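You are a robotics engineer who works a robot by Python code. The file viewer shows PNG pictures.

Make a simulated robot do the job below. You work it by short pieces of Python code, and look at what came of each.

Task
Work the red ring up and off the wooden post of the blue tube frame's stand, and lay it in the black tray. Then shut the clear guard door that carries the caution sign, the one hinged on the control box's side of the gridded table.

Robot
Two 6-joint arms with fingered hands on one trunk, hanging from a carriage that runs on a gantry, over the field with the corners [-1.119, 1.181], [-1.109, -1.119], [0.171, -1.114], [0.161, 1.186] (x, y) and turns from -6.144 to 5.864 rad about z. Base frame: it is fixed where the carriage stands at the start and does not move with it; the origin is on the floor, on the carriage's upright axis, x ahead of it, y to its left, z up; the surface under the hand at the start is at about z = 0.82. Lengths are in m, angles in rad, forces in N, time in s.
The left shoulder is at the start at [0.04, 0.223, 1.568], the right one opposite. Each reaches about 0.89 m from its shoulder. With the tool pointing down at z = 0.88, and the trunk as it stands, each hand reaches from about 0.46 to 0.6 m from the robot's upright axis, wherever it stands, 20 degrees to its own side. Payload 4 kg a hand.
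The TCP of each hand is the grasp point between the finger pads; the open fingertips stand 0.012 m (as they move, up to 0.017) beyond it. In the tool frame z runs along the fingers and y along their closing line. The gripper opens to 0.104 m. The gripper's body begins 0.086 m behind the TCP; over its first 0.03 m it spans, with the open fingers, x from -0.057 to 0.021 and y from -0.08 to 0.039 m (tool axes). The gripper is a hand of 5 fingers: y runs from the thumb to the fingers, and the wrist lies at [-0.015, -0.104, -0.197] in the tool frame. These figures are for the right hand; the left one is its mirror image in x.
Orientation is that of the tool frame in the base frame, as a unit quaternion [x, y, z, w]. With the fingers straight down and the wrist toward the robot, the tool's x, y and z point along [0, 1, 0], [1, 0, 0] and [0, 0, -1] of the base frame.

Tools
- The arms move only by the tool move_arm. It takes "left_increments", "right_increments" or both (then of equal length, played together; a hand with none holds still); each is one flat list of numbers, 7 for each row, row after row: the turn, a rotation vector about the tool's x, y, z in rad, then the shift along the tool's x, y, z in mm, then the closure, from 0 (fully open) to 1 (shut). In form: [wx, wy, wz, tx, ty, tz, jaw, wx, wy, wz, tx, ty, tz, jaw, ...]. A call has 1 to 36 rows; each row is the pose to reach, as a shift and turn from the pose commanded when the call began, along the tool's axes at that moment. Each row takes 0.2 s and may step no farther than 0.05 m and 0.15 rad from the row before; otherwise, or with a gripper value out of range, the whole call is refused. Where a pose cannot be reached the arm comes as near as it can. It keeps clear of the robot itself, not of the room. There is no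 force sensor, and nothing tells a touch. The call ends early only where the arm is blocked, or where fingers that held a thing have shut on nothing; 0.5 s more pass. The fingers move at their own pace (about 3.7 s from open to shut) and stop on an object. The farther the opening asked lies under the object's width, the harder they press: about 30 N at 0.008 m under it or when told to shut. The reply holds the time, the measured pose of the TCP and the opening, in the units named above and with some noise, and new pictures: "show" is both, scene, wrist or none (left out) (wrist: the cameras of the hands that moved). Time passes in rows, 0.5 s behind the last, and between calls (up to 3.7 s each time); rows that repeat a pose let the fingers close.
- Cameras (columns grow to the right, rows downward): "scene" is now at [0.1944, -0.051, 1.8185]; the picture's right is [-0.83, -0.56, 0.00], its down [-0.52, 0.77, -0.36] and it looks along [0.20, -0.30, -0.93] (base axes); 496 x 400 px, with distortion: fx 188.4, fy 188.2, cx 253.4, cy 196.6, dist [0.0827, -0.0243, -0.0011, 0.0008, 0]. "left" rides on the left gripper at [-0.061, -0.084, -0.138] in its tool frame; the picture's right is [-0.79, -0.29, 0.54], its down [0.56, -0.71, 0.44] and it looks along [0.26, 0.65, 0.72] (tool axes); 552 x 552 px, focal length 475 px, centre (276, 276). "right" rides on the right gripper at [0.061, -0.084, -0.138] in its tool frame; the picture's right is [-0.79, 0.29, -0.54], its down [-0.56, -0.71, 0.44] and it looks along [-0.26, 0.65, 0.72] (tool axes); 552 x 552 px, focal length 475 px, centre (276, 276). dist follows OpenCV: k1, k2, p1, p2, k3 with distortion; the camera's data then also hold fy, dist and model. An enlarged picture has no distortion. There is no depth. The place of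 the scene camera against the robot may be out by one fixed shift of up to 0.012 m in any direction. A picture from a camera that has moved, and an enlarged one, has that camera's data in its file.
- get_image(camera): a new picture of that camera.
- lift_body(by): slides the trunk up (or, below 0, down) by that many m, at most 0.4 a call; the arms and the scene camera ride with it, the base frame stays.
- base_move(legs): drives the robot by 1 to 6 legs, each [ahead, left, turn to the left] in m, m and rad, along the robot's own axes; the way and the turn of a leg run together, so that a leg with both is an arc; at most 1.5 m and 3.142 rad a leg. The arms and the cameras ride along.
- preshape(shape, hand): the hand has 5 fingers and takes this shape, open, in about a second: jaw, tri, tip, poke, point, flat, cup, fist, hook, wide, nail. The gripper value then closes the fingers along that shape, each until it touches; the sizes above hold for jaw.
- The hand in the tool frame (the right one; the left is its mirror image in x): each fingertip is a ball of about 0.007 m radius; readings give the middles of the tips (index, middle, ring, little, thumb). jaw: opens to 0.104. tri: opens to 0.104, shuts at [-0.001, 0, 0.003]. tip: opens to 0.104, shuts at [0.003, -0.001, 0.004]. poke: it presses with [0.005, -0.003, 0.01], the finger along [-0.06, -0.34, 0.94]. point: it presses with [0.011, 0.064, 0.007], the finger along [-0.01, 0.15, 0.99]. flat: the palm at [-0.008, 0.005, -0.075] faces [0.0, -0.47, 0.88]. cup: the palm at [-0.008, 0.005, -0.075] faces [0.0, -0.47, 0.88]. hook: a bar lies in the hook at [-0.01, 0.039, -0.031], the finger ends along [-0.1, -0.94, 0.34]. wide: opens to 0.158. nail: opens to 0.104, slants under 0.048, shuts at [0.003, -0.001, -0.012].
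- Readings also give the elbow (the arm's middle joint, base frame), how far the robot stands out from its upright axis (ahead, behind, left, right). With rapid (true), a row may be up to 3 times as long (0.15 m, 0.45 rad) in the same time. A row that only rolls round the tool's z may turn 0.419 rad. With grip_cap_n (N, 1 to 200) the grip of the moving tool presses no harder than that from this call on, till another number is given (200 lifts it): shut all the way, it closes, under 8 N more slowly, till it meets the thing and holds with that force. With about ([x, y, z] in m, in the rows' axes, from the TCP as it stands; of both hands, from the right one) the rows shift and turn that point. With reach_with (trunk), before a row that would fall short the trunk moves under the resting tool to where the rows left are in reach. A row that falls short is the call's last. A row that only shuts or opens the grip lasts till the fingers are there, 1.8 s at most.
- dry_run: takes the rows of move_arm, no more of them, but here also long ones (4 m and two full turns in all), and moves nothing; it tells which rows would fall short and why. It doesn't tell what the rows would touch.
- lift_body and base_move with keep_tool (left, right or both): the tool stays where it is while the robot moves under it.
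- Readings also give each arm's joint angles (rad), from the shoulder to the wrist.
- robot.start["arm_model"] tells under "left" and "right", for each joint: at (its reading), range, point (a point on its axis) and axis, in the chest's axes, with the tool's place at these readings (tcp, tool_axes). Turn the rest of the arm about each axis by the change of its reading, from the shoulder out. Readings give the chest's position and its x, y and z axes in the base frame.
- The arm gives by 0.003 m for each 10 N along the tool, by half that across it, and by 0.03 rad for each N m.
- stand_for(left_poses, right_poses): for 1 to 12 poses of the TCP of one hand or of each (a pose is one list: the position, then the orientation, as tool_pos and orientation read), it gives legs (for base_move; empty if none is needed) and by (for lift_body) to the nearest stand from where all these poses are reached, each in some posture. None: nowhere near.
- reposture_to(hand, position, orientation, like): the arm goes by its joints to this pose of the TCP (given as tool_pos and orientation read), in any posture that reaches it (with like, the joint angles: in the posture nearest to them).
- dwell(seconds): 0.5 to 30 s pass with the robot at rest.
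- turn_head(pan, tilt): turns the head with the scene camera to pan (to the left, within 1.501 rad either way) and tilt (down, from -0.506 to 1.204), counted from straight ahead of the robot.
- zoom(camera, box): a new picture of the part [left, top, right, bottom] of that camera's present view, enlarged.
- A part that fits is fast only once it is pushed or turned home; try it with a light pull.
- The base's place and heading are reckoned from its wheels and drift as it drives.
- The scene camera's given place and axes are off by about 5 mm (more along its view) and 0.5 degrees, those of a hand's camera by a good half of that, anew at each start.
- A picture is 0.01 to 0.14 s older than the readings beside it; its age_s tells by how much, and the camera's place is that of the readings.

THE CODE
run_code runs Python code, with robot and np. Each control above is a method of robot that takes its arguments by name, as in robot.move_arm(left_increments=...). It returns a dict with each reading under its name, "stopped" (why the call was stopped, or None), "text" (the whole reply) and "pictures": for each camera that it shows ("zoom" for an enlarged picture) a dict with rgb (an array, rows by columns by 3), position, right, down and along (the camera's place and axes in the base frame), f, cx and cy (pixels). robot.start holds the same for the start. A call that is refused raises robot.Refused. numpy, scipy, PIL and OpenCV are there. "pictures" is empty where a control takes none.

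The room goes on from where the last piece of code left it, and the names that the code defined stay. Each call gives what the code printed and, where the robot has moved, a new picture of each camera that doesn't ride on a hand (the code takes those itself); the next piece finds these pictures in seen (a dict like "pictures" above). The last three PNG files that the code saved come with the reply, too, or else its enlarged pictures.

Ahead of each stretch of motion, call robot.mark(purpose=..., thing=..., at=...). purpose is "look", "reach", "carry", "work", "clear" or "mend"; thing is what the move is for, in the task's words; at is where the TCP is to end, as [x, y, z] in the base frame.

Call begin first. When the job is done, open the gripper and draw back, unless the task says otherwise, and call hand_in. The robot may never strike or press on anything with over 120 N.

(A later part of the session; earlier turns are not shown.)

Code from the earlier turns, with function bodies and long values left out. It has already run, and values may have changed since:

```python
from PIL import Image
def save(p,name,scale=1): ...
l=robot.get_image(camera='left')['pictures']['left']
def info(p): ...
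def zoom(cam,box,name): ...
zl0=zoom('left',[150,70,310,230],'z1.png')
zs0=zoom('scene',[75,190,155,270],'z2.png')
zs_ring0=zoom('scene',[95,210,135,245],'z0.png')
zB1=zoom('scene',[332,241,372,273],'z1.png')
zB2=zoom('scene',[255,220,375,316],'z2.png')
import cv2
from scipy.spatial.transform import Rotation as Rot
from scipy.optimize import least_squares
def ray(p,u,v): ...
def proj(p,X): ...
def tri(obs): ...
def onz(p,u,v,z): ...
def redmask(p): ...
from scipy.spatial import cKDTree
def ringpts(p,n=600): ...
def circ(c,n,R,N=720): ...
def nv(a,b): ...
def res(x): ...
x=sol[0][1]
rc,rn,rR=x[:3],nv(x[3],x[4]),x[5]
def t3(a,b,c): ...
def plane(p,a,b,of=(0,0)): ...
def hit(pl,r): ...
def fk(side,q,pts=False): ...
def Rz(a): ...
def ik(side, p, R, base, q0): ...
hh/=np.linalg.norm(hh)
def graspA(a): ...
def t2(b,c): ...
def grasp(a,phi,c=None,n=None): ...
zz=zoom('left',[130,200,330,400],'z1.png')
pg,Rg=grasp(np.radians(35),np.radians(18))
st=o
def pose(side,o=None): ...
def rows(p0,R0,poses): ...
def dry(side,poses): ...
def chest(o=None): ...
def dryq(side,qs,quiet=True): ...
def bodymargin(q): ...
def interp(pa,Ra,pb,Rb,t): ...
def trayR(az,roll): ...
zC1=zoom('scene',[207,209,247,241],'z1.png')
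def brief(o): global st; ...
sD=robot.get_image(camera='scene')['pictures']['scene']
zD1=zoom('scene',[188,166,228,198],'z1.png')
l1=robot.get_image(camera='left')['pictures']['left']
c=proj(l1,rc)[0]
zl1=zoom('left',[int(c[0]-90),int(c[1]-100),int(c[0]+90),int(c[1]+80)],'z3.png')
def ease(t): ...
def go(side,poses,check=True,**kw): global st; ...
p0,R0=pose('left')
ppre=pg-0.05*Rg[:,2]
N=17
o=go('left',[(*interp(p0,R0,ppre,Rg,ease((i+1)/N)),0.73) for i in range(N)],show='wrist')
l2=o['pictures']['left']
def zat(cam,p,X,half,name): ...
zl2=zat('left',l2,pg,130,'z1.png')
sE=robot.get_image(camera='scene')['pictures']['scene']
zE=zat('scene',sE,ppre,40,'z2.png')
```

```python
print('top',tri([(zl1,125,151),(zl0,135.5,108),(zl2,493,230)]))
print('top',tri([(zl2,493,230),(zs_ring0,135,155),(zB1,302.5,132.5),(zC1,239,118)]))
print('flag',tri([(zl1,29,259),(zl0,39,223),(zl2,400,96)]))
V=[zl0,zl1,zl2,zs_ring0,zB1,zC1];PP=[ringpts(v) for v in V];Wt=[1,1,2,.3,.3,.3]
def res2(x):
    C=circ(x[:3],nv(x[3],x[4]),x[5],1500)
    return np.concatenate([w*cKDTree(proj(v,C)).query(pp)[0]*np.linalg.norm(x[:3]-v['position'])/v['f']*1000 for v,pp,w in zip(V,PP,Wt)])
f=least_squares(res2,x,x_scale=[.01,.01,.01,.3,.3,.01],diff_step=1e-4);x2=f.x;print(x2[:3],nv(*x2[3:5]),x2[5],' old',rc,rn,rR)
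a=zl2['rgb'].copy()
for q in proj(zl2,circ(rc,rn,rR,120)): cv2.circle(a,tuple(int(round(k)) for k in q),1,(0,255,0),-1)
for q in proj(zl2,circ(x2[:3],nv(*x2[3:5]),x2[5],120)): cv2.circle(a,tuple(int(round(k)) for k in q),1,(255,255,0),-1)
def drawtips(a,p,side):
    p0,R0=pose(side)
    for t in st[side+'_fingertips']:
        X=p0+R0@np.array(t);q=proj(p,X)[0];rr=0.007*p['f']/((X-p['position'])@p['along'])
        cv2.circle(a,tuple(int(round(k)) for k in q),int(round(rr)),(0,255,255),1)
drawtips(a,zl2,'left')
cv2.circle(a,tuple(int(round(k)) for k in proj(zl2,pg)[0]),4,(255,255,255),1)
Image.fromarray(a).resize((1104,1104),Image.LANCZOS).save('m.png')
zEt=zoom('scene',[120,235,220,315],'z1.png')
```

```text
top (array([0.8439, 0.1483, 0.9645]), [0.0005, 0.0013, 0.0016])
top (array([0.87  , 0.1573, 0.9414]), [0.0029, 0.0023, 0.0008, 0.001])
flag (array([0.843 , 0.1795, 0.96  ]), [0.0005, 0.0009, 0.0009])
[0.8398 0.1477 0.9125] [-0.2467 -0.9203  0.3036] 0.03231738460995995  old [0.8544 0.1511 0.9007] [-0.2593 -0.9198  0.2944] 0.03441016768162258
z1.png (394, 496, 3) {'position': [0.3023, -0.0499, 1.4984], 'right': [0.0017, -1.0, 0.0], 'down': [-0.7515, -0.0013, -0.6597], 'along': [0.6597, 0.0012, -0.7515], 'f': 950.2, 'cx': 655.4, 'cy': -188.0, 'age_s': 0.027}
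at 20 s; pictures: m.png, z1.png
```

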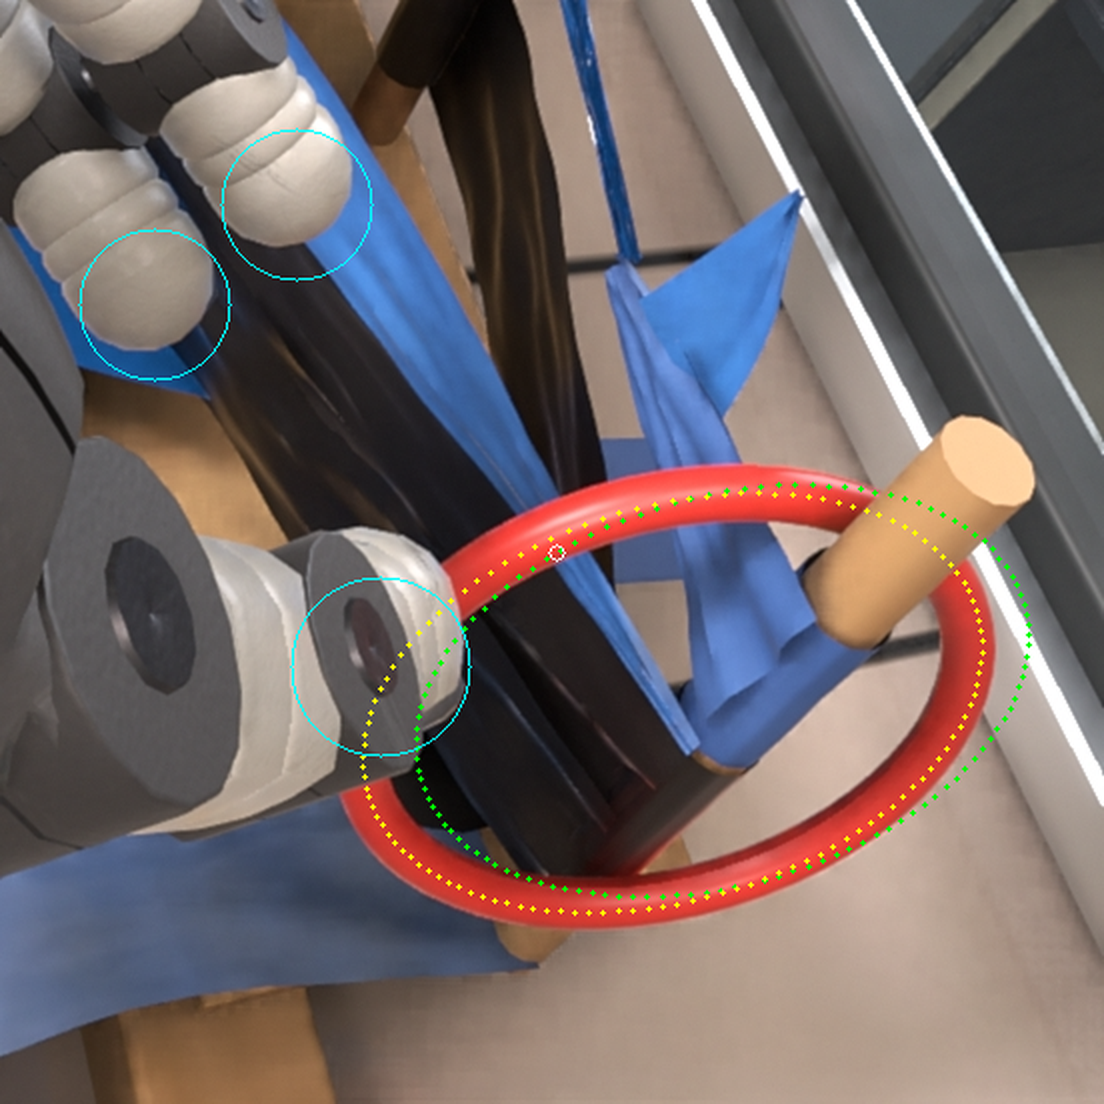

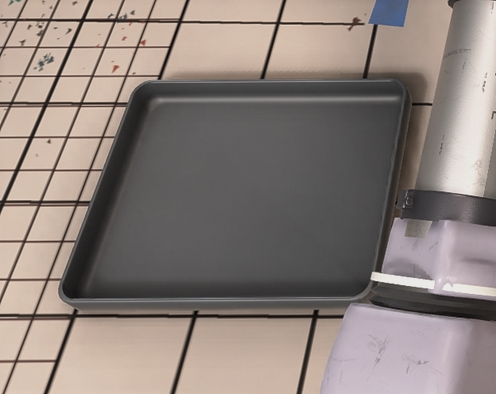

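```python
def big(p,box,name,sc):
    Image.fromarray(p['rgb']).crop(box).resize(((box[2]-box[0])*sc,(box[3]-box[1])*sc),Image.BICUBIC).save(name)
save(zD1,'z1.png',2)
big(l2,(0,276,276,552),'z2.png',4)
big(l1,(230,190,506,466),'z3.png',4)
```

```text
at 20 s; pictures: z1.png, z2.png, z3.png
```

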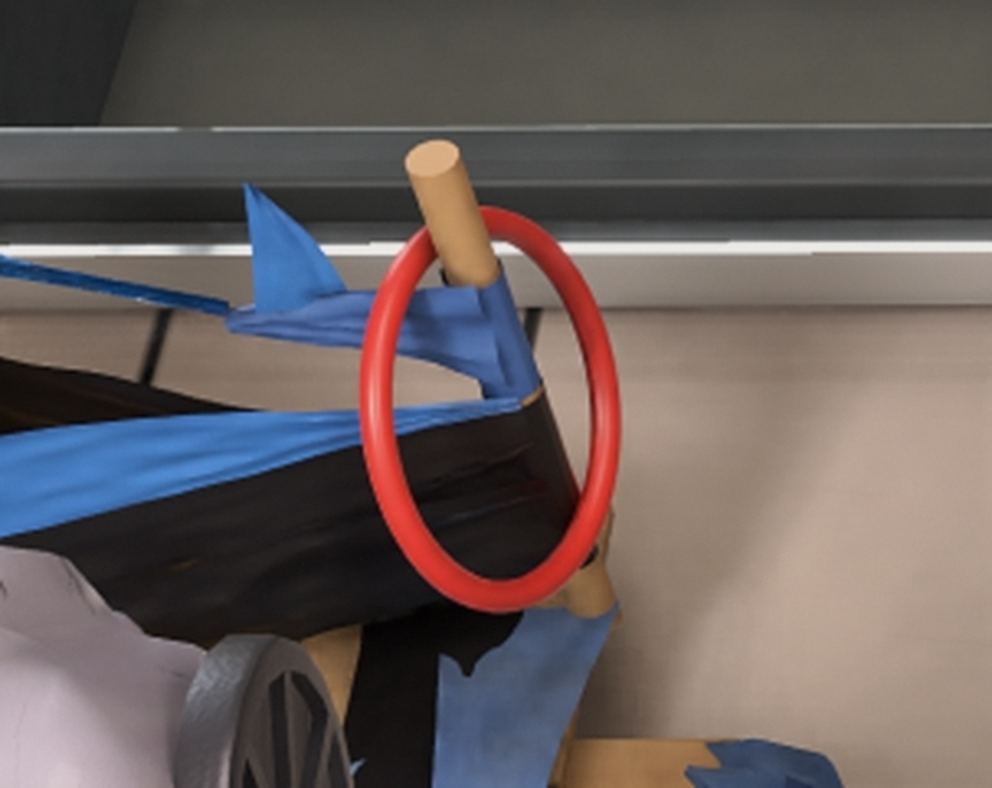

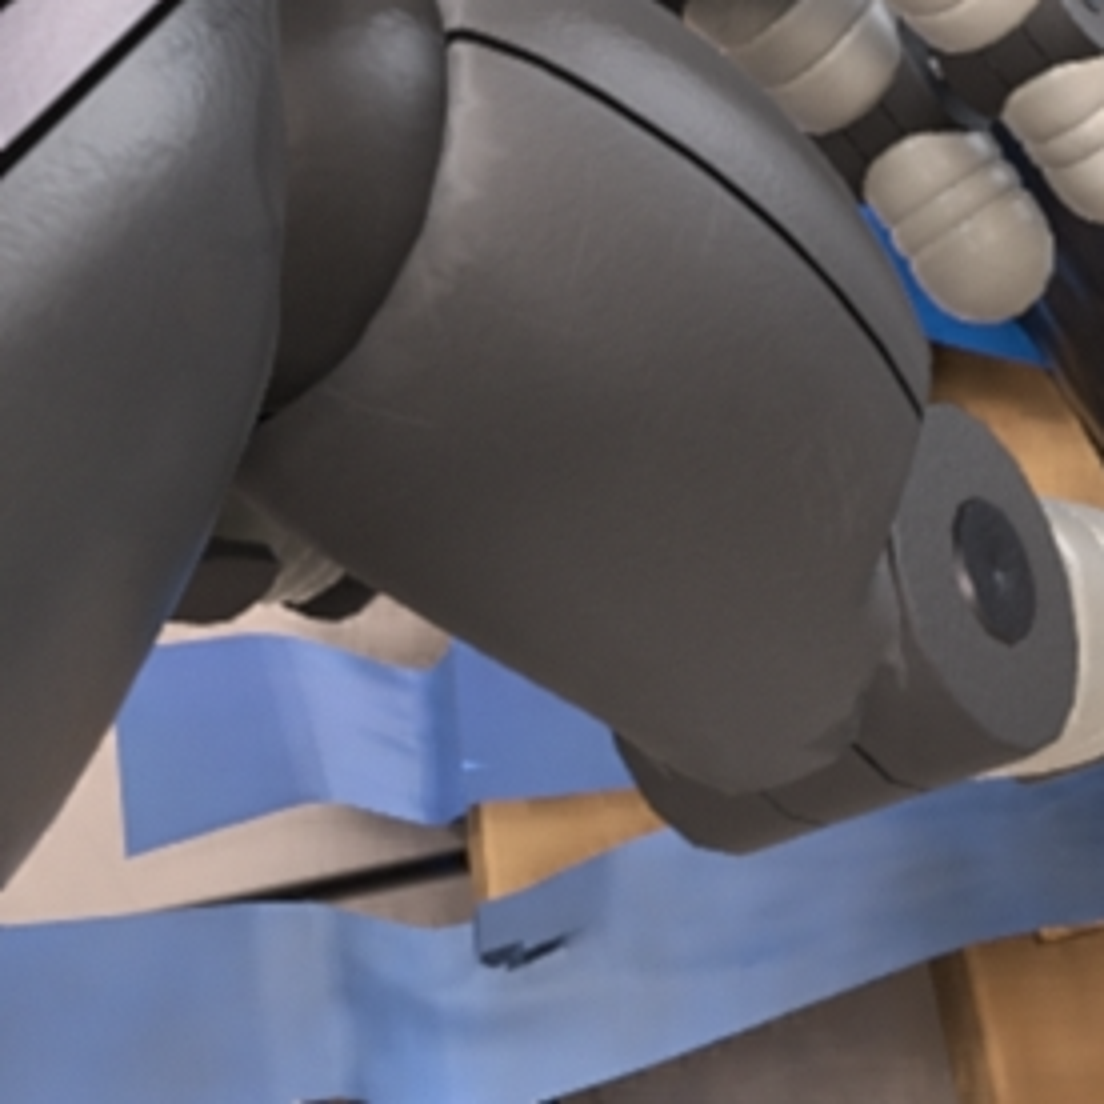

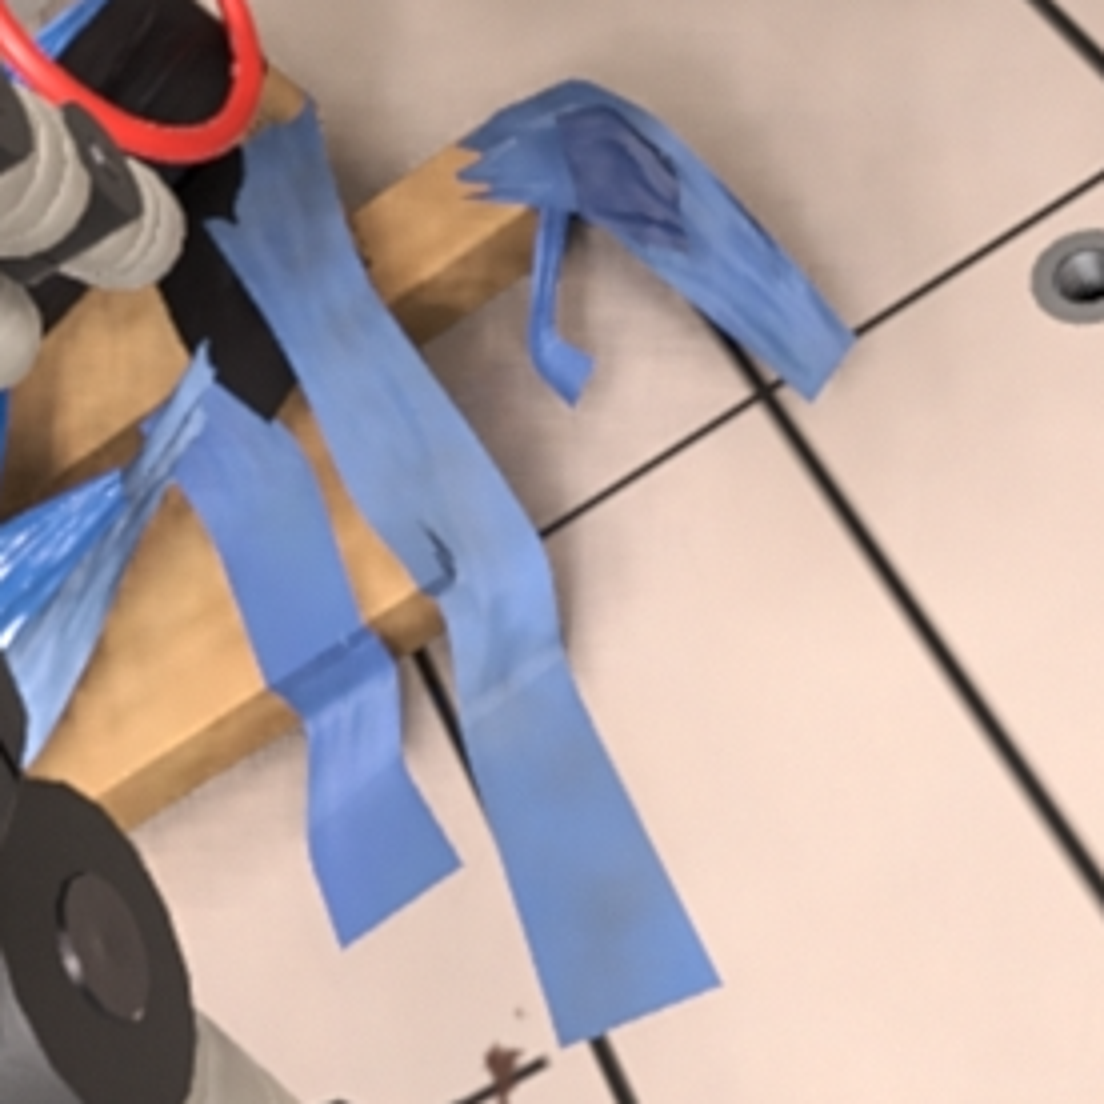

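```python
def b1(u,v): return (230+(u+.5)/4-.5,190+(v+.5)/4-.5)
def b2(u,v): return ((u+.5)/4-.5,276+(v+.5)/4-.5)
# views: name -> (camera kind, base stage)
VK={'L0':('l',0),'L1':('l',2),'L2':('l',2),'S0':('s',0),'SB':('s',0),'SC':('s',0),'SD':('s',1),'SE':('s',2)}
F={
'top':[('L0',zl0,135.5,108),('L1',zl1,125,151),('L2',zl2,493,230),('S0',zs_ring0,135,155),('SB',zB1,302.5,132.5),('SC',zC1,239,118),('SD',zD1,216,79)],
'flag':[('L0',zl0,39,223),('L1',zl1,29,259),('L2',zl2,400,95.5),('S0',zs_ring0,81,226),('SB',zB1,229.5,75),('SC',zC1,168,125),('SD',zD1,122.5,91),('SE',zE,240.5,118.5)],
'tp':[('L0',zl0,317,260),('L1',zl1,297,289),('L2',zl2,346,376),('S0',zs_ring0,246,180),('SB',zB1,257,210),('SD',zD1,260,202)],
'top2':[('S0',zs0,72,268),('SB',zB2,347,47.5),('SE',zE,112.5,93.5),('L2',l2,366,182)],
'c1':[('L0',zz,514,403),('L1',l1,*b1(463,864)),('L2',l2,*b2(128,857))],
'wc':[('L0',zz,508,221),('L1',l1,*b1(452,575)),('L2',l2,*b2(484,962))],
'spot':[('L0',zz,441,264),('L1',l1,*b1(346,638)),('L2',l2,*b2(470,766))],
'hole':[('L0',l,455.5,211),('L1',l1,502,259),('S0',zs0,444,172),('SB',zB2,385,305)],
'le':[('L0',l,425,127),('L1',l1,461,160),('S0',zs0,400,109),('SB',zB2,450.5,280)],
'spike':[('L0',zl0,386,473),('L1',zl1,352,483),('S0',zs_ring0,305,263),('SB',zB1,146,233),('SD',zD1,220,327)],
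}
def corr(p,dt,dr,dbase=np.zeros(3)):
    A=np.stack([p['right'],p['down'],p['along']],1);q=dict(p)
    A2=A@Rot.from_rotvec(dr).as_matrix();pos=p['position']+A@dt
    B=Rz(dbase[2]);pos=B@pos+[dbase[0],dbase[1],0];A2=B@A2
    q.update(position=pos,right=A2[:,0],down=A2[:,1],along=A2[:,2]);return q
names=list(F);vn=list(VK)
def unpack(x):
    X=x[:3*len(names)].reshape(-1,3);y=x[3*len(names):]
    return X,y[:6],y[6:12],y[12:15],y[15:21].reshape(2,3),y[21:].reshape(-1,6)
def cam(x,v,p):
    X,cl,cs,sh,db,pv=unpack(x);kind,stage=VK[v];c=(cl if kind=='l' else cs)+pv[vn.index(v)]
    d=[db[0]+db[1],db[1],np.zeros(3)][stage];q=corr(p,c[:3],c[3:],d)
    if kind=='s': q['position']=q['position']+sh
    return q
def rba(x):
    X,cl,cs,sh,db,pv=unpack(x);out=[]
    for i,n in enumerate(names):
        for v,p,u,w in F[n]: out+=list((proj(cam(x,v,p),X[i])[0]-[u,w])/1.0)
    out+=list(cl[:3]/.002)+list(cl[3:]/.004)+list(cs[:3]/.004)+list(cs[3:]/.006)+list(sh/.005)+list((db/[.003,.003,.002]).ravel())+list((pv/[.0007,.0007,.0007,.001,.001,.001]).ravel())
    return np.array(out)
x0=np.r_[np.concatenate([tri([o_[1:] for o_ in F[n]])[0] for n in names]),np.zeros(21+6*len(vn))]
fb=least_squares(rba,x0,x_scale=0.003,loss='soft_l1',f_scale=2);X,cl,cs,sh,db,pv=unpack(fb.x)
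cov=np.linalg.inv(fb.jac.T@fb.jac);print('cost',fb.cost,'max',abs(fb.fun).max(),'sd top',np.sqrt(np.diag(cov))[:3])
for n,v in zip(names,X): print(n,v)
print(cl,cs,sh,db,sep='\n')
V=[cam(fb.x,v,p) for v,p in [('L0',zl0),('L1',zl1),('L2',zl2),('S0',zs_ring0),('SB',zB1),('SC',zC1),('SD',zD1)]];PP=[ringpts(v) for v in V];Wt=[1]*7
f=least_squares(res2,x,x_scale=[.01,.01,.01,.3,.3,.01],diff_step=1e-4);x3=f.x;print(x3[:3],nv(*x3[3:5]),x3[5],np.sqrt(np.mean(f.fun**2)))
a=zl2['rgb'].copy()
for q in proj(V[2],circ(x3[:3],nv(*x3[3:5]),x3[5],120)): cv2.circle(a,tuple(int(round(k)) for k in q),1,(255,255,0),-1)
drawtips(a,V[2],'left');Image.fromarray(a).resize((1104,1104),Image.LANCZOS).save('m.png')
```

```text
cost 15.479553798000428 max 3.0780155834590346 sd top [0.0019 0.0011 0.0021]
top [0.8564 0.151  0.9535]
flag [0.8552 0.184  0.949 ]
tp [0.8508 0.1441 0.8994]
top2 [0.8787 0.2754 0.9488]
c1 [0.7046 0.1799 0.8181]
wc [0.7434 0.1545 0.8368]
spot [0.7437 0.1772 0.8375]
hole [0.7386 0.0409 0.8156]
le [0.8277 0.0164 0.8164]
spike [0.8399 0.1674 0.8444]
[ 0.0018  0.0013 -0.0007 -0.006   0.0013  0.0012]
[-0.0024  0.0016 -0.0005  0.0002  0.0035  0.0003]
[-0.0019 -0.0013 -0.004 ]
[[ 0.0003  0.0003 -0.0001]
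 [ 0.      0.0002 -0.0002]]
[0.8489 0.1484 0.9003] [-0.2537 -0.9193  0.3009] 0.034237538414266966 1.8456131616837081
at 20 s; pictures: m.png
```

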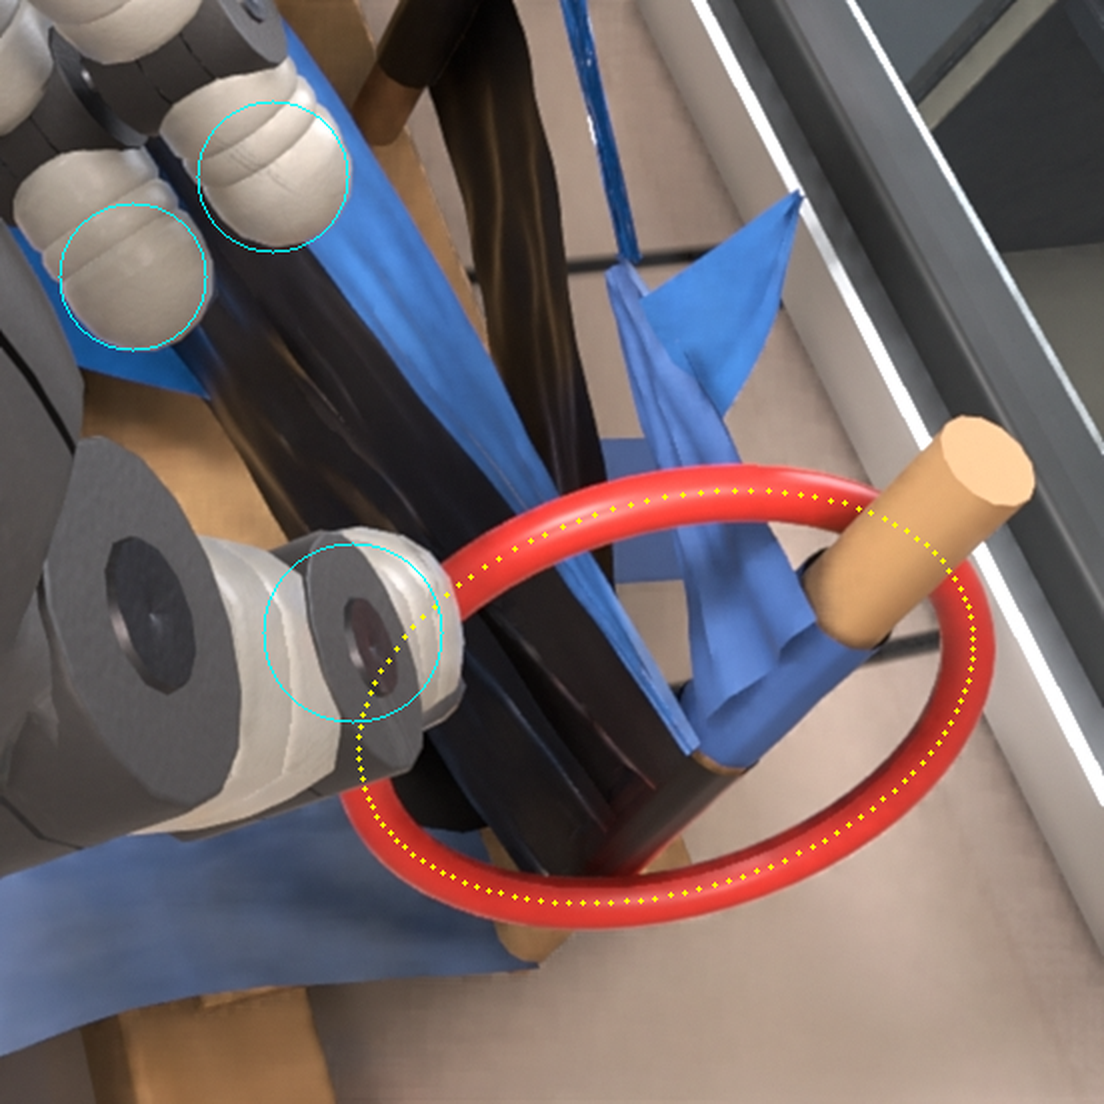

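```python
CL=cl.copy();CS=cs.copy();SH=sh.copy()
def cL(p): return corr(p,CL[:3],CL[3:])
def cS(p):
    q=corr(p,CS[:3],CS[3:]);q['position']=q['position']+SH;return q
rc=x3[:3]+[-0.001,-0.0004,0.0015];rn=nv(*x3[3:5]);rR=0.034;top=X[0]+[-0.001,-0.0004,0.0015]
pg,Rg=grasp(np.radians(35),np.radians(18));print(pg)
robot.mark(purpose='reach',thing='red ring',at=[float(v) for v in pg])
p0,R0=pose('left');N=5
o=go('left',[(*interp(p0,R0,pg,Rg,ease((i+1)/N)),0.78) for i in range(N)],show='wrist',grip_cap_n=15)
l3=o['pictures']['left'];zl3=zat('left',l3,pg+[0.015,0,0],140,'z1.png')
a=zl3['rgb'].copy()
for q in proj(cL(zl3),circ(rc,rn,rR,120)): cv2.circle(a,tuple(int(round(k)) for k in q),1,(255,255,0),-1)
cv2.circle(a,tuple(int(round(k)) for k in proj(cL(zl3),pose('left')[0])[0]),4,(255,255,255),1)
drawtips(a,cL(zl3),'left');Image.fromarray(a).resize((1104,1104),Image.LANCZOS).save('z1.png')
```

```text
[0.8227 0.1611 0.9204]
t: 21.6
left_tool_pos: [0.8231, 0.162, 0.9216]
left_orientation: [-0.018, 0.898, -0.054, 0.437]
left_width: 0.0223
left_shape: tri
left_fingertips: [[-0.0071, 0.0165, 0.0043], [0.01, 0.0197, 0.0042], [0.0252, -0.0069, -0.0563], [0.0427, -0.0102, -0.0619], [-0.0002, -0.0182, 0.0031]]
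left_joint angles: [0.773, -0.253, 0.0, 0.85, -0.997, -1.047, 2.295]
left_elbow: [0.3465, 0.0873, 1.0026]
left joints allow a turn about the tool's z of: [1.396, -1.047]
robot x, y, heading: [0.0543, -0.0487, -0.002]
stands out: [0.789, 0.094, 0.291, 0.302]
chest position: [0.0537, -0.0507, 1.2216]
stopped: None
z1.png (552, 552, 3) {'position': [0.7512, 0.0953, 1.0609], 'right': [0.911, -0.2654, 0.3157], 'down': [-0.0115, -0.7815, -0.6238], 'along': [0.4122, 0.5647, -0.715], 'f': 936.1, 'cx': 185.3, 'cy': 86.7, 'age_s': 0.05}
at 22 s; pictures: scene, z1.png
```

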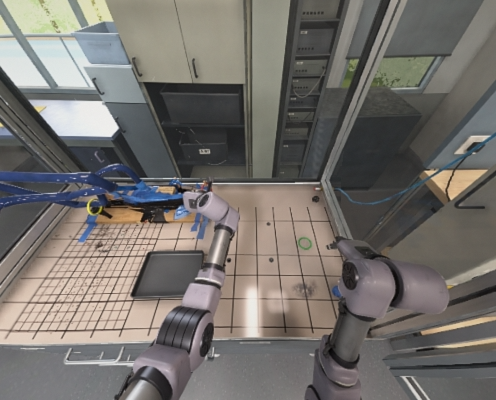

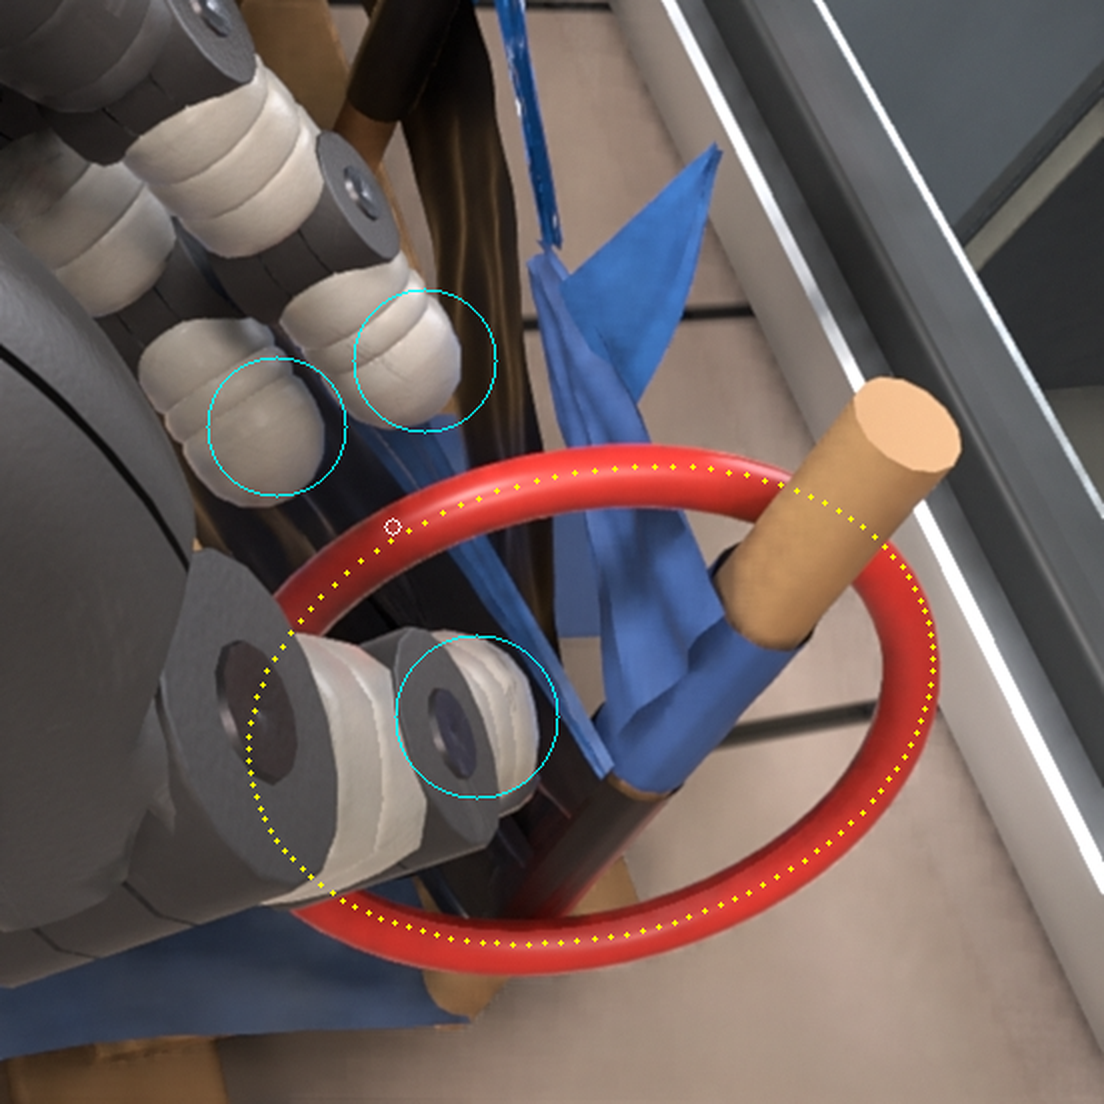

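```python
def raw(side,r_,**kw):
    global st
    o=robot.move_arm(**{side+'_increments':[float(v) for v in np.ravel(r_)]},**kw);st=o
    other='right' if side=='left' else 'left'
    print('\n'.join(x for x in o['text'].split('\n') if not x.startswith((other,'chest axes','trunk','head'))));print('stopped:',o['stopped'])
    return o
o=raw('left',[[0,0,0,0,0,0,1]]*2,grip_cap_n=15,show='wrist')
l4=o['pictures']['left'];zl4=zat('left',l4,pg+[0.015,0,0],140,'z1.png');save(zl4,'z1.png',2)
def fitring(p,c0,n0,R=0.034):
    pp=ringpts(p)
    def rr(x): return cKDTree(proj(p,circ(x[:3],nv(x[3],x[4]),R,1500))).query(pp)[0]
    f=least_squares(rr,np.r_[c0,np.arccos(n0[2]),np.arctan2(n0[1],n0[0])],x_scale=[.01,.01,.01,.3,.3],diff_step=1e-4)
    return f.x[:3],nv(*f.x[3:5]),np.sqrt(np.mean(f.fun**2))
print(fitring(cL(zl3),rc,rn));print(fitring(cL(zl4),rc,rn))
```

```text
t: 23.7
left_tool_pos: [0.8247, 0.1633, 0.9194]
left_orientation: [-0.023, 0.898, -0.052, 0.436]
left_width: 0.0001
left_shape: tri
left_fingertips: [[-0.0064, 0.004, 0.0037], [0.0105, 0.0003, 0.0021], [0.0257, -0.007, -0.0623], [0.0425, -0.0098, -0.0668], [0.0005, -0.0032, 0.0013]]
left_joint angles: [0.782, -0.253, 0.0, 0.836, -1.0, -1.051, 2.309]
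left_elbow: [0.3506, 0.088, 1.0061]
left joints allow a turn about the tool's z of: [1.396, -1.047]
robot x, y, heading: [0.0543, -0.0487, -0.002]
stands out: [0.789, 0.094, 0.291, 0.302]
chest position: [0.0538, -0.0506, 1.2216]
stopped: None
z1.png (552, 552, 3) {'position': [0.7531, 0.0945, 1.0609], 'right': [0.913, -0.2583, 0.3159], 'down': [-0.0063, -0.7829, -0.6221], 'along': [0.408, 0.5659, -0.7165], 'f': 936.1, 'cx': 193.2, 'cy': 88.7, 'age_s': 0.054}
(array([0.8471, 0.1484, 0.8998]), array([-0.2428, -0.9187,  0.3114]), np.float64(8.028999173697047))
(array([0.8378, 0.1508, 0.902 ]), array([-0.3105, -0.8912,  0.3307]), np.float64(8.005600442571787))
at 24 s; pictures: scene, z1.png
```

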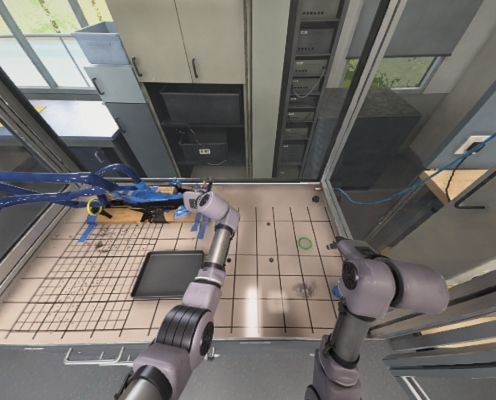

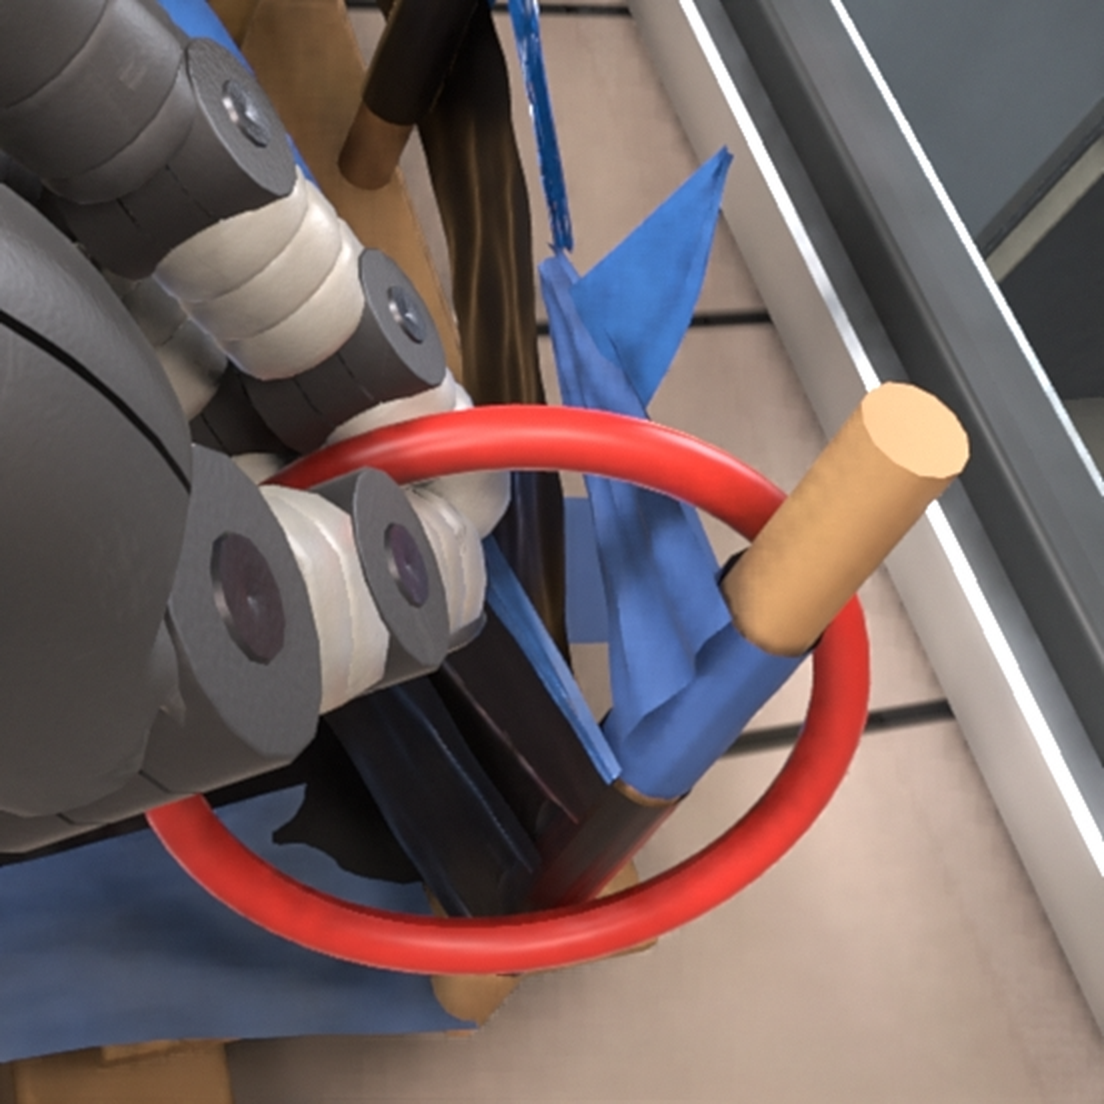

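```python
pc,Rc=pg.copy(),Rg.copy()
def lifted(h):
    dx=np.interp(h,[0,0.03,0.07,0.11],[0,0.005,0.015,0.015]);dy=0.1*h+np.interp(h,[0,0.04],[0,0.002])
    return pg+[dx,dy,h],Rot.from_rotvec(-hh*np.interp(h,[0,0.045],[0,0.16])).as_matrix()@Rg
def goc(side,poses,check=True,**kw):
    # rows from the last commanded pose (no reading noise)
    global pc,Rc
    r_=rows(pc,Rc,poses)
    if check:
        d=robot.dry_run(**{side+'_increments':r_})
        if d.get(side+' hand would fall short'): print('NOT MOVED',d['text']);return None
    o=raw(side,r_,**kw);pc,Rc=np.array(poses[-1][0]),poses[-1][1];print('aim',pc);return o
robot.mark(purpose='work',thing='red ring',at=[float(v) for v in lifted(0.12)[0]])
o=goc('left',[(*lifted(h),1) for h in (0.004,0.01,0.017,0.024,0.031,0.038,0.045)],show='wrist')
l5=o['pictures']['left'];save(l5,'l.png',2)
print(fitring(cL(l5),rc+[0,0,0.04],rn))
sF=robot.get_image(camera='scene')['pictures']['scene'];zF=zat('scene',sF,top,30,'z2.png')
```

```text
t: 25.6
left_tool_pos: [0.8304, 0.1701, 0.9652]
left_orientation: [-0.053, 0.9, -0.122, 0.414]
left_width: 0.0001
left_shape: tri
left_fingertips: [[-0.0064, 0.004, 0.0037], [0.0099, 0.0023, 0.0029], [0.0266, -0.0046, -0.0663], [0.0429, -0.0068, -0.071], [0.0002, -0.0051, 0.0025]]
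left_joint angles: [0.867, -0.23, 0.0, 0.932, -0.747, -1.192, 2.157]
left_elbow: [0.3707, 0.0932, 1.0261]
left joints allow a turn about the tool's z of: [1.396, -1.222]
robot x, y, heading: [0.0543, -0.0487, -0.002]
stands out: [0.796, 0.094, 0.29, 0.302]
chest position: [0.0539, -0.0506, 1.2216]
stopped: None
aim [0.8314 0.1676 0.9654]
(array([0.8299, 0.1595, 0.9451]), array([-0.4293, -0.8339,  0.3469]), np.float64(3.928775929730397))
z2.png (394, 496, 3) {'position': [0.3023, -0.05, 1.4984], 'right': [0.0017, -1.0, 0.0], 'down': [-0.7515, -0.0013, -0.6598], 'along': [0.6598, 0.0011, -0.7515], 'f': 1552.5, 'cx': 650.7, 'cy': 316.7, 'age_s': 0.054}
at 26 s; pictures: scene, l.png, z2.png
```

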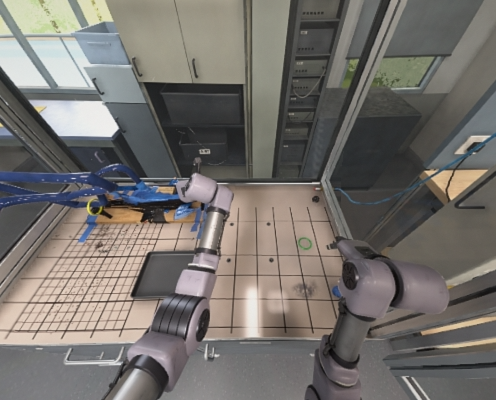

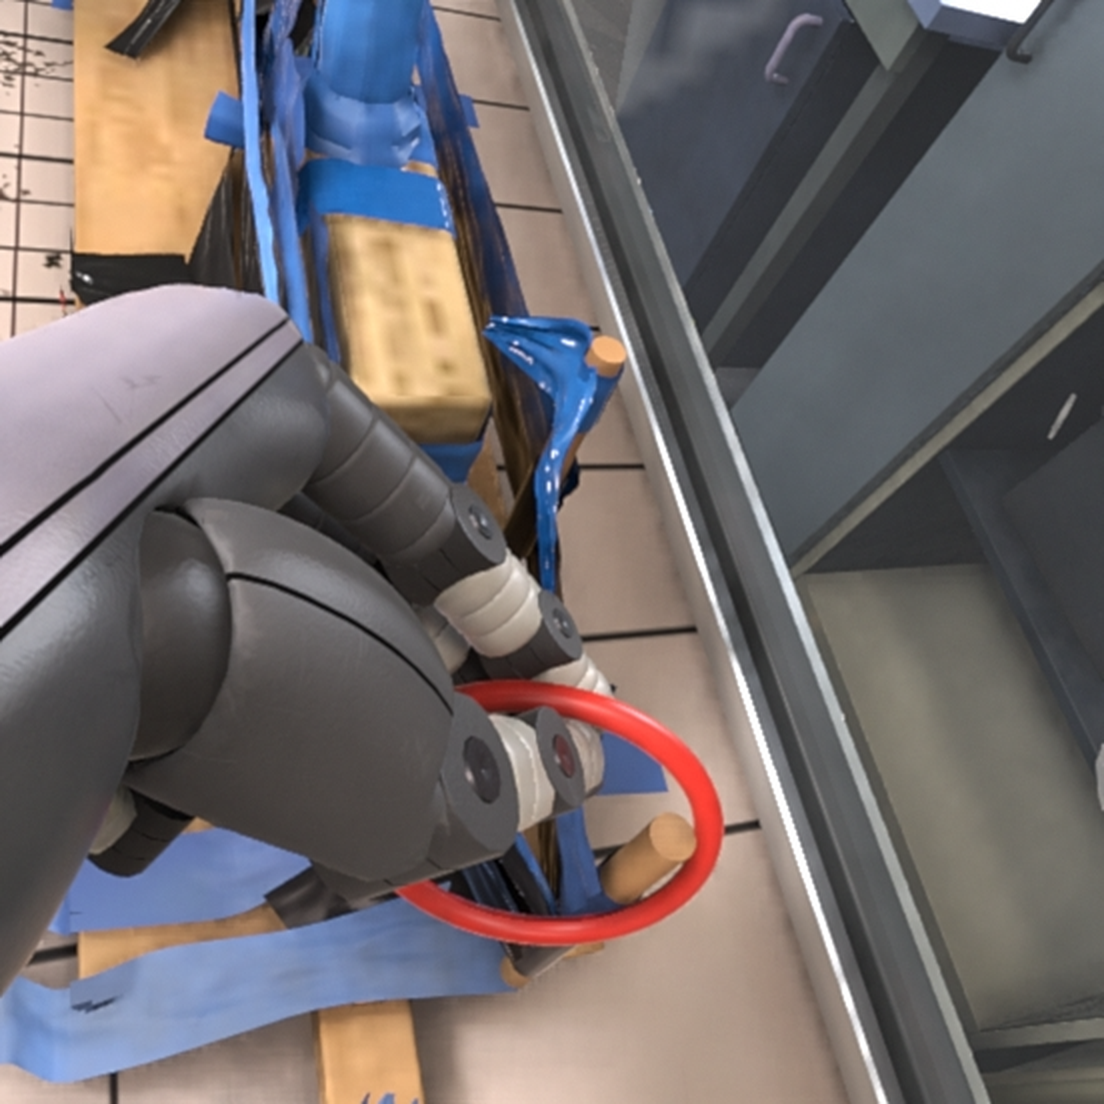

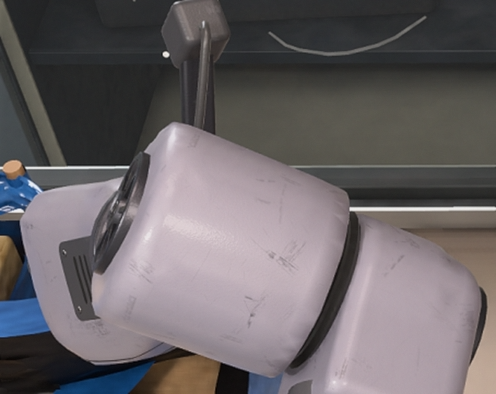

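```python
o=goc('left',[(lifted(h)[0]-[0,0.15*(h-0.045),0],lifted(h)[1],1) for h in (0.054,0.066,0.08,0.096,0.112)],show='wrist')
l6=o['pictures']['left'];save(l6,'l.png',2)
c6,n6,e=fitring(cL(l6),pc+[-0.005,-0.005,-0.025],rn);print(c6,n6,e,'tool',Rc.T@(c6-pose('left')[0]),Rc.T@n6)
zt=cS(zEt)
for uv in [(130,80),(411,80),(57,301),(366,304),(242,190)]: print(uv,onz(zt,*uv,0.838))
print('tray corner',tri([(cL(l),420,428),(zt,404,83)]),tri([(cL(l1),472,520),(zt,404,83)]))
```

```text
t: 27.1
left_tool_pos: [0.8387, 0.1644, 1.0312]
left_orientation: [-0.052, 0.9, -0.122, 0.414]
left_width: 0.0001
left_shape: tri
left_fingertips: [[-0.0064, 0.004, 0.0037], [0.0099, 0.0023, 0.0029], [0.0266, -0.0046, -0.0663], [0.0429, -0.0068, -0.071], [0.0002, -0.0051, 0.0025]]
left_joint angles: [0.974, -0.243, 0.0, 0.951, -0.723, -1.3, 2.093]
left_elbow: [0.3857, 0.0897, 1.0578]
left joints allow a turn about the tool's z of: [4.189, -1.222]
robot x, y, heading: [0.0543, -0.0487, -0.002]
stands out: [0.803, 0.094, 0.29, 0.302]
chest position: [0.0538, -0.0507, 1.2216]
stopped: None
aim [0.8377 0.1642 1.0324]
[0.8309 0.1619 1.0217] [-0.258  -0.9661 -0.0019] 3.7693359743277997 tool [0.0126 0.0001 0.0005] [ 0.3644 -0.931  -0.0234]
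(130, 80) [0.612  0.3355 0.838 ]
(411, 80) [0.6121 0.1291 0.838 ]
(57, 301) [0.4631 0.3274 0.838 ]
(366, 304) [0.4614 0.1321 0.838 ]
(242, 190) [0.5323 0.2305 0.838 ]
tray corner (array([0.6087, 0.1337, 0.8398]), [0.0004, 0.0004]) (array([0.6113, 0.136 , 0.8342]), [0.001, 0.001])
at 27 s; pictures: scene, l.png
```

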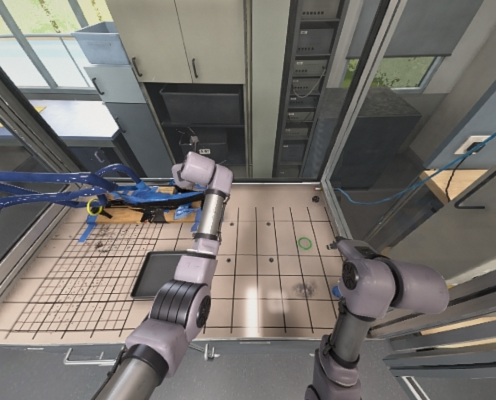

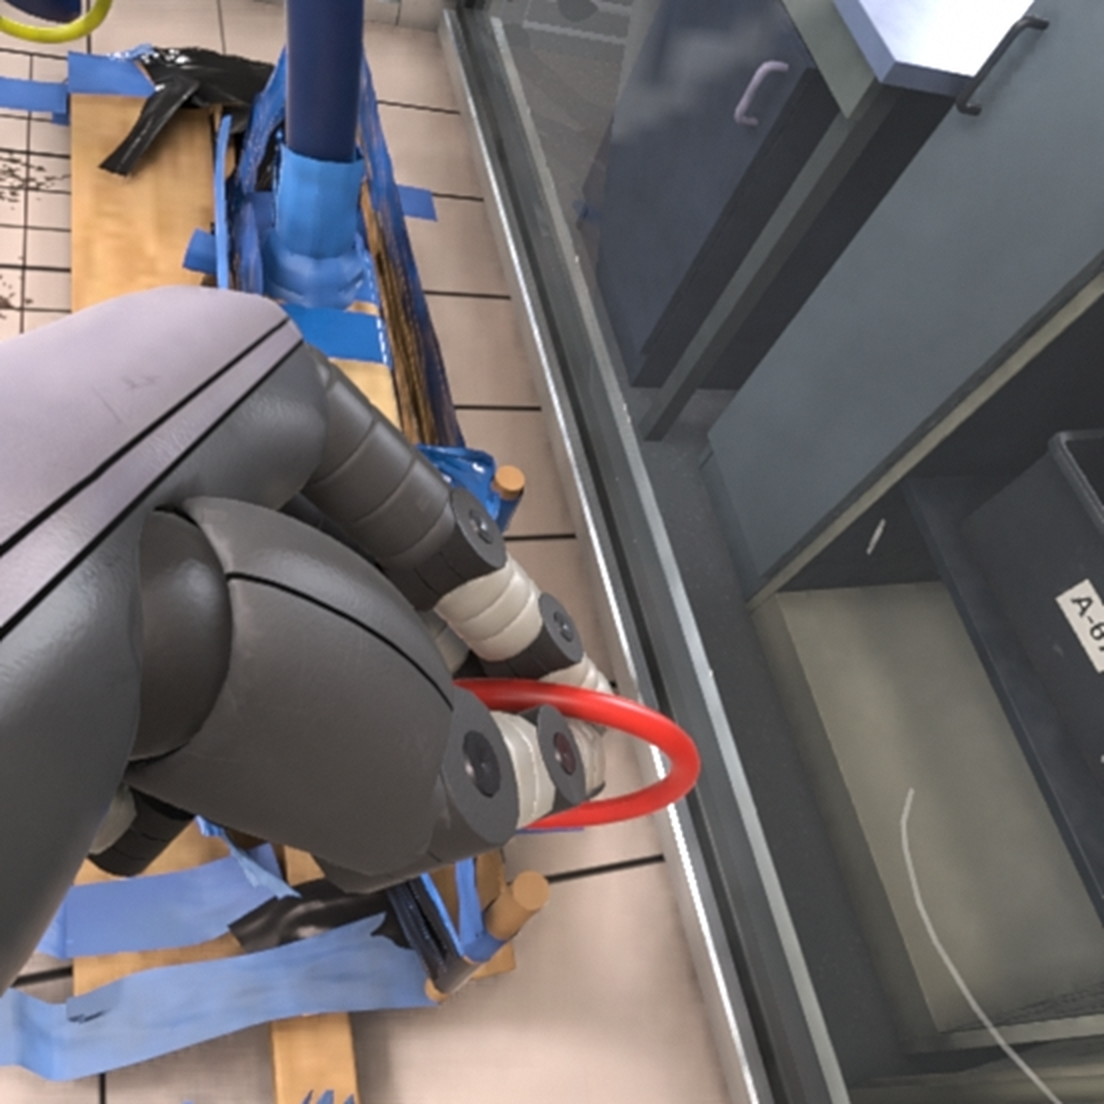

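```python
base=(0.0538,-0.0507,0.0,1.2216);qn=np.array(st['left_joint angles'])
TC=np.array([0.54,0.232,0.823])
def carry(az,roll,N=14):
    Rt=trayR(az,roll);u=np.array([np.cos(az),np.sin(az),0])
    pe=TC-0.028*u+[0,0,0.088];out=[]
    for i in range(N):
        t=ease((i+1)/N);p,R=interp(pc,Rc,pe,Rt,t);p[2]=pc[2]+(pe[2]-pc[2])*t**1.7;out.append((p,R,1))
    return out,u,Rt
for az in (45,60,75,90):
  for roll in (0,8,15):
    ps,u,Rt=carry(np.radians(az),np.radians(roll),7);q=qn;m=[];
    for p,R,_ in ps+[(TC+0.035*u+[0,0,0.018],Rt,1),(TC+0.035*u+[0,0,0.09],Rt,1)]:
        q,e=ik('left',p,R,base,q);m.append([e,bodymargin(q),q[5]])
    m=np.array(m);print(az,roll,round(m[:,0].max(),4),round(m[:,1].min(),3),round(m[:,2].min(),3))
```

```text
45 0 0.0 -0.152 -1.745
45 8 0.0 -0.04 -1.898
45 15 0.0043 0.036 -2.007
60 0 0.0 -0.173 -1.802
60 8 0.0 -0.068 -1.949
60 15 0.0097 -0.002 -2.007
75 0 0.0 -0.151 -1.892
75 8 0.0025 -0.062 -2.007
75 15 0.021 -0.031 -2.007
90 0 0.0003 -0.096 -2.007
90 8 0.0186 -0.062 -2.007
90 15 0.0344 -0.052 -2.007
at 27 s; pictures: none, as the robot has not moved
```

```python
for az in (0,15,25,35):
  for roll in (0,6,12):
    ps,u,Rt=carry(np.radians(az),np.radians(roll),7);q=qn;m=[];
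    for p,R,_ in ps+[(TC+0.035*u+[0,0,0.018],Rt,1),(TC+0.035*u+[0,0,0.09],Rt,1)]:
        q,e=ik('left',p,R,base,q);m.append([e,bodymargin(q),q[5],fk('left',q,True)[2][3][2]+base[3],fk('left',q,True)[2][3][0]+base[0]])
    m=np.array(m);print(az,roll,round(m[:,0].max(),4),round(m[:,1].min(),3),round(m[:,2].min(),3),m[-2,3:])
```

```text
0 0 0.0 0.121 -1.799 [0.892  0.1956]
0 6 0.0 0.135 -1.917 [0.8997 0.2182]
0 12 0.0021 0.144 -2.007 [0.9088 0.2397]
15 0 0.0 0.056 -1.774 [0.892  0.1967]
15 6 0.0 0.109 -1.897 [0.8993 0.2179]
15 12 0.0 0.139 -2.005 [0.9079 0.2383]
25 0 0.0 -0.038 -1.737 [0.8932 0.1989]
25 6 0.0 0.032 -1.872 [0.8998 0.219 ]
25 12 0.0 0.098 -1.991 [0.9078 0.2381]
35 0 0.0 -0.108 -1.725 [0.8952 0.2023]
35 6 0.0 -0.027 -1.851 [0.9009 0.2209]
35 12 0.0 0.05 -1.979 [0.908  0.2384]
at 27 s; pictures: none, as the robot has not moved
```

```python
TC=np.array([0.530,0.232,0.823])
ps,u,Rt=carry(np.radians(18),np.radians(4),16)
robot.mark(purpose='carry',thing='red ring to the black tray',at=[float(v) for v in TC+0.035*u+[0,0,0.018]])
o=goc('left',ps,show='wrist')
l7=o['pictures']['left'];save(l7,'l.png',2)
c7,n7,e=fitring(cL(l7),pc+[0,0,-0.025],-u+[0,0,.01]);print(c7,n7,e,'tool',Rc.T@(c7-pose('left')[0]),Rc.T@n7)
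sG=robot.get_image(camera='scene')['pictures']['scene'];zG=zat('scene',sG,TC+[0,0,0.03],50,'z2.png');save(zG,'z2.png',2)
```

```text
t: 30.8
left_tool_pos: [0.5038, 0.2253, 0.9103]
left_orientation: [0.587, 0.809, -0.028, -0.021]
left_width: 0.0001
left_shape: tri
left_fingertips: [[-0.0064, 0.004, 0.0037], [0.0097, 0.001, 0.0019], [0.0266, -0.0046, -0.0663], [0.0429, -0.0068, -0.071], [-0.0008, -0.0034, 0.0022]]
left_joint angles: [0.23, -0.124, 0.0, 2.203, -0.3, -1.857, 0.138]
left_elbow: [0.1989, 0.1297, 0.8966]
left joints allow a turn about the tool's z of: [1.745, 0.0]
robot x, y, heading: [0.0543, -0.0488, -0.002]
stands out: [0.527, 0.094, 0.343, 0.302]
chest position: [0.0537, -0.0505, 1.2216]
stopped: None
aim [0.5034 0.2233 0.911 ]
[0.5002 0.2262 0.908 ] [-0.9993 -0.0201  0.0329] 4.391873197930211 tool [ 0.0019 -0.003   0.0025] [ 0.2897 -0.9565  0.034 ]
z2.png (394, 496, 3) {'position': [0.3022, -0.0499, 1.4983], 'right': [0.0017, -1.0, -0.0001], 'down': [-0.7516, -0.0012, -0.6597], 'along': [0.6597, 0.0012, -0.7516], 'f': 950.2, 'cx': 669.9, 'cy': -178.4, 'age_s': 0.03}
at 31 s; pictures: scene, l.png, z2.png
```

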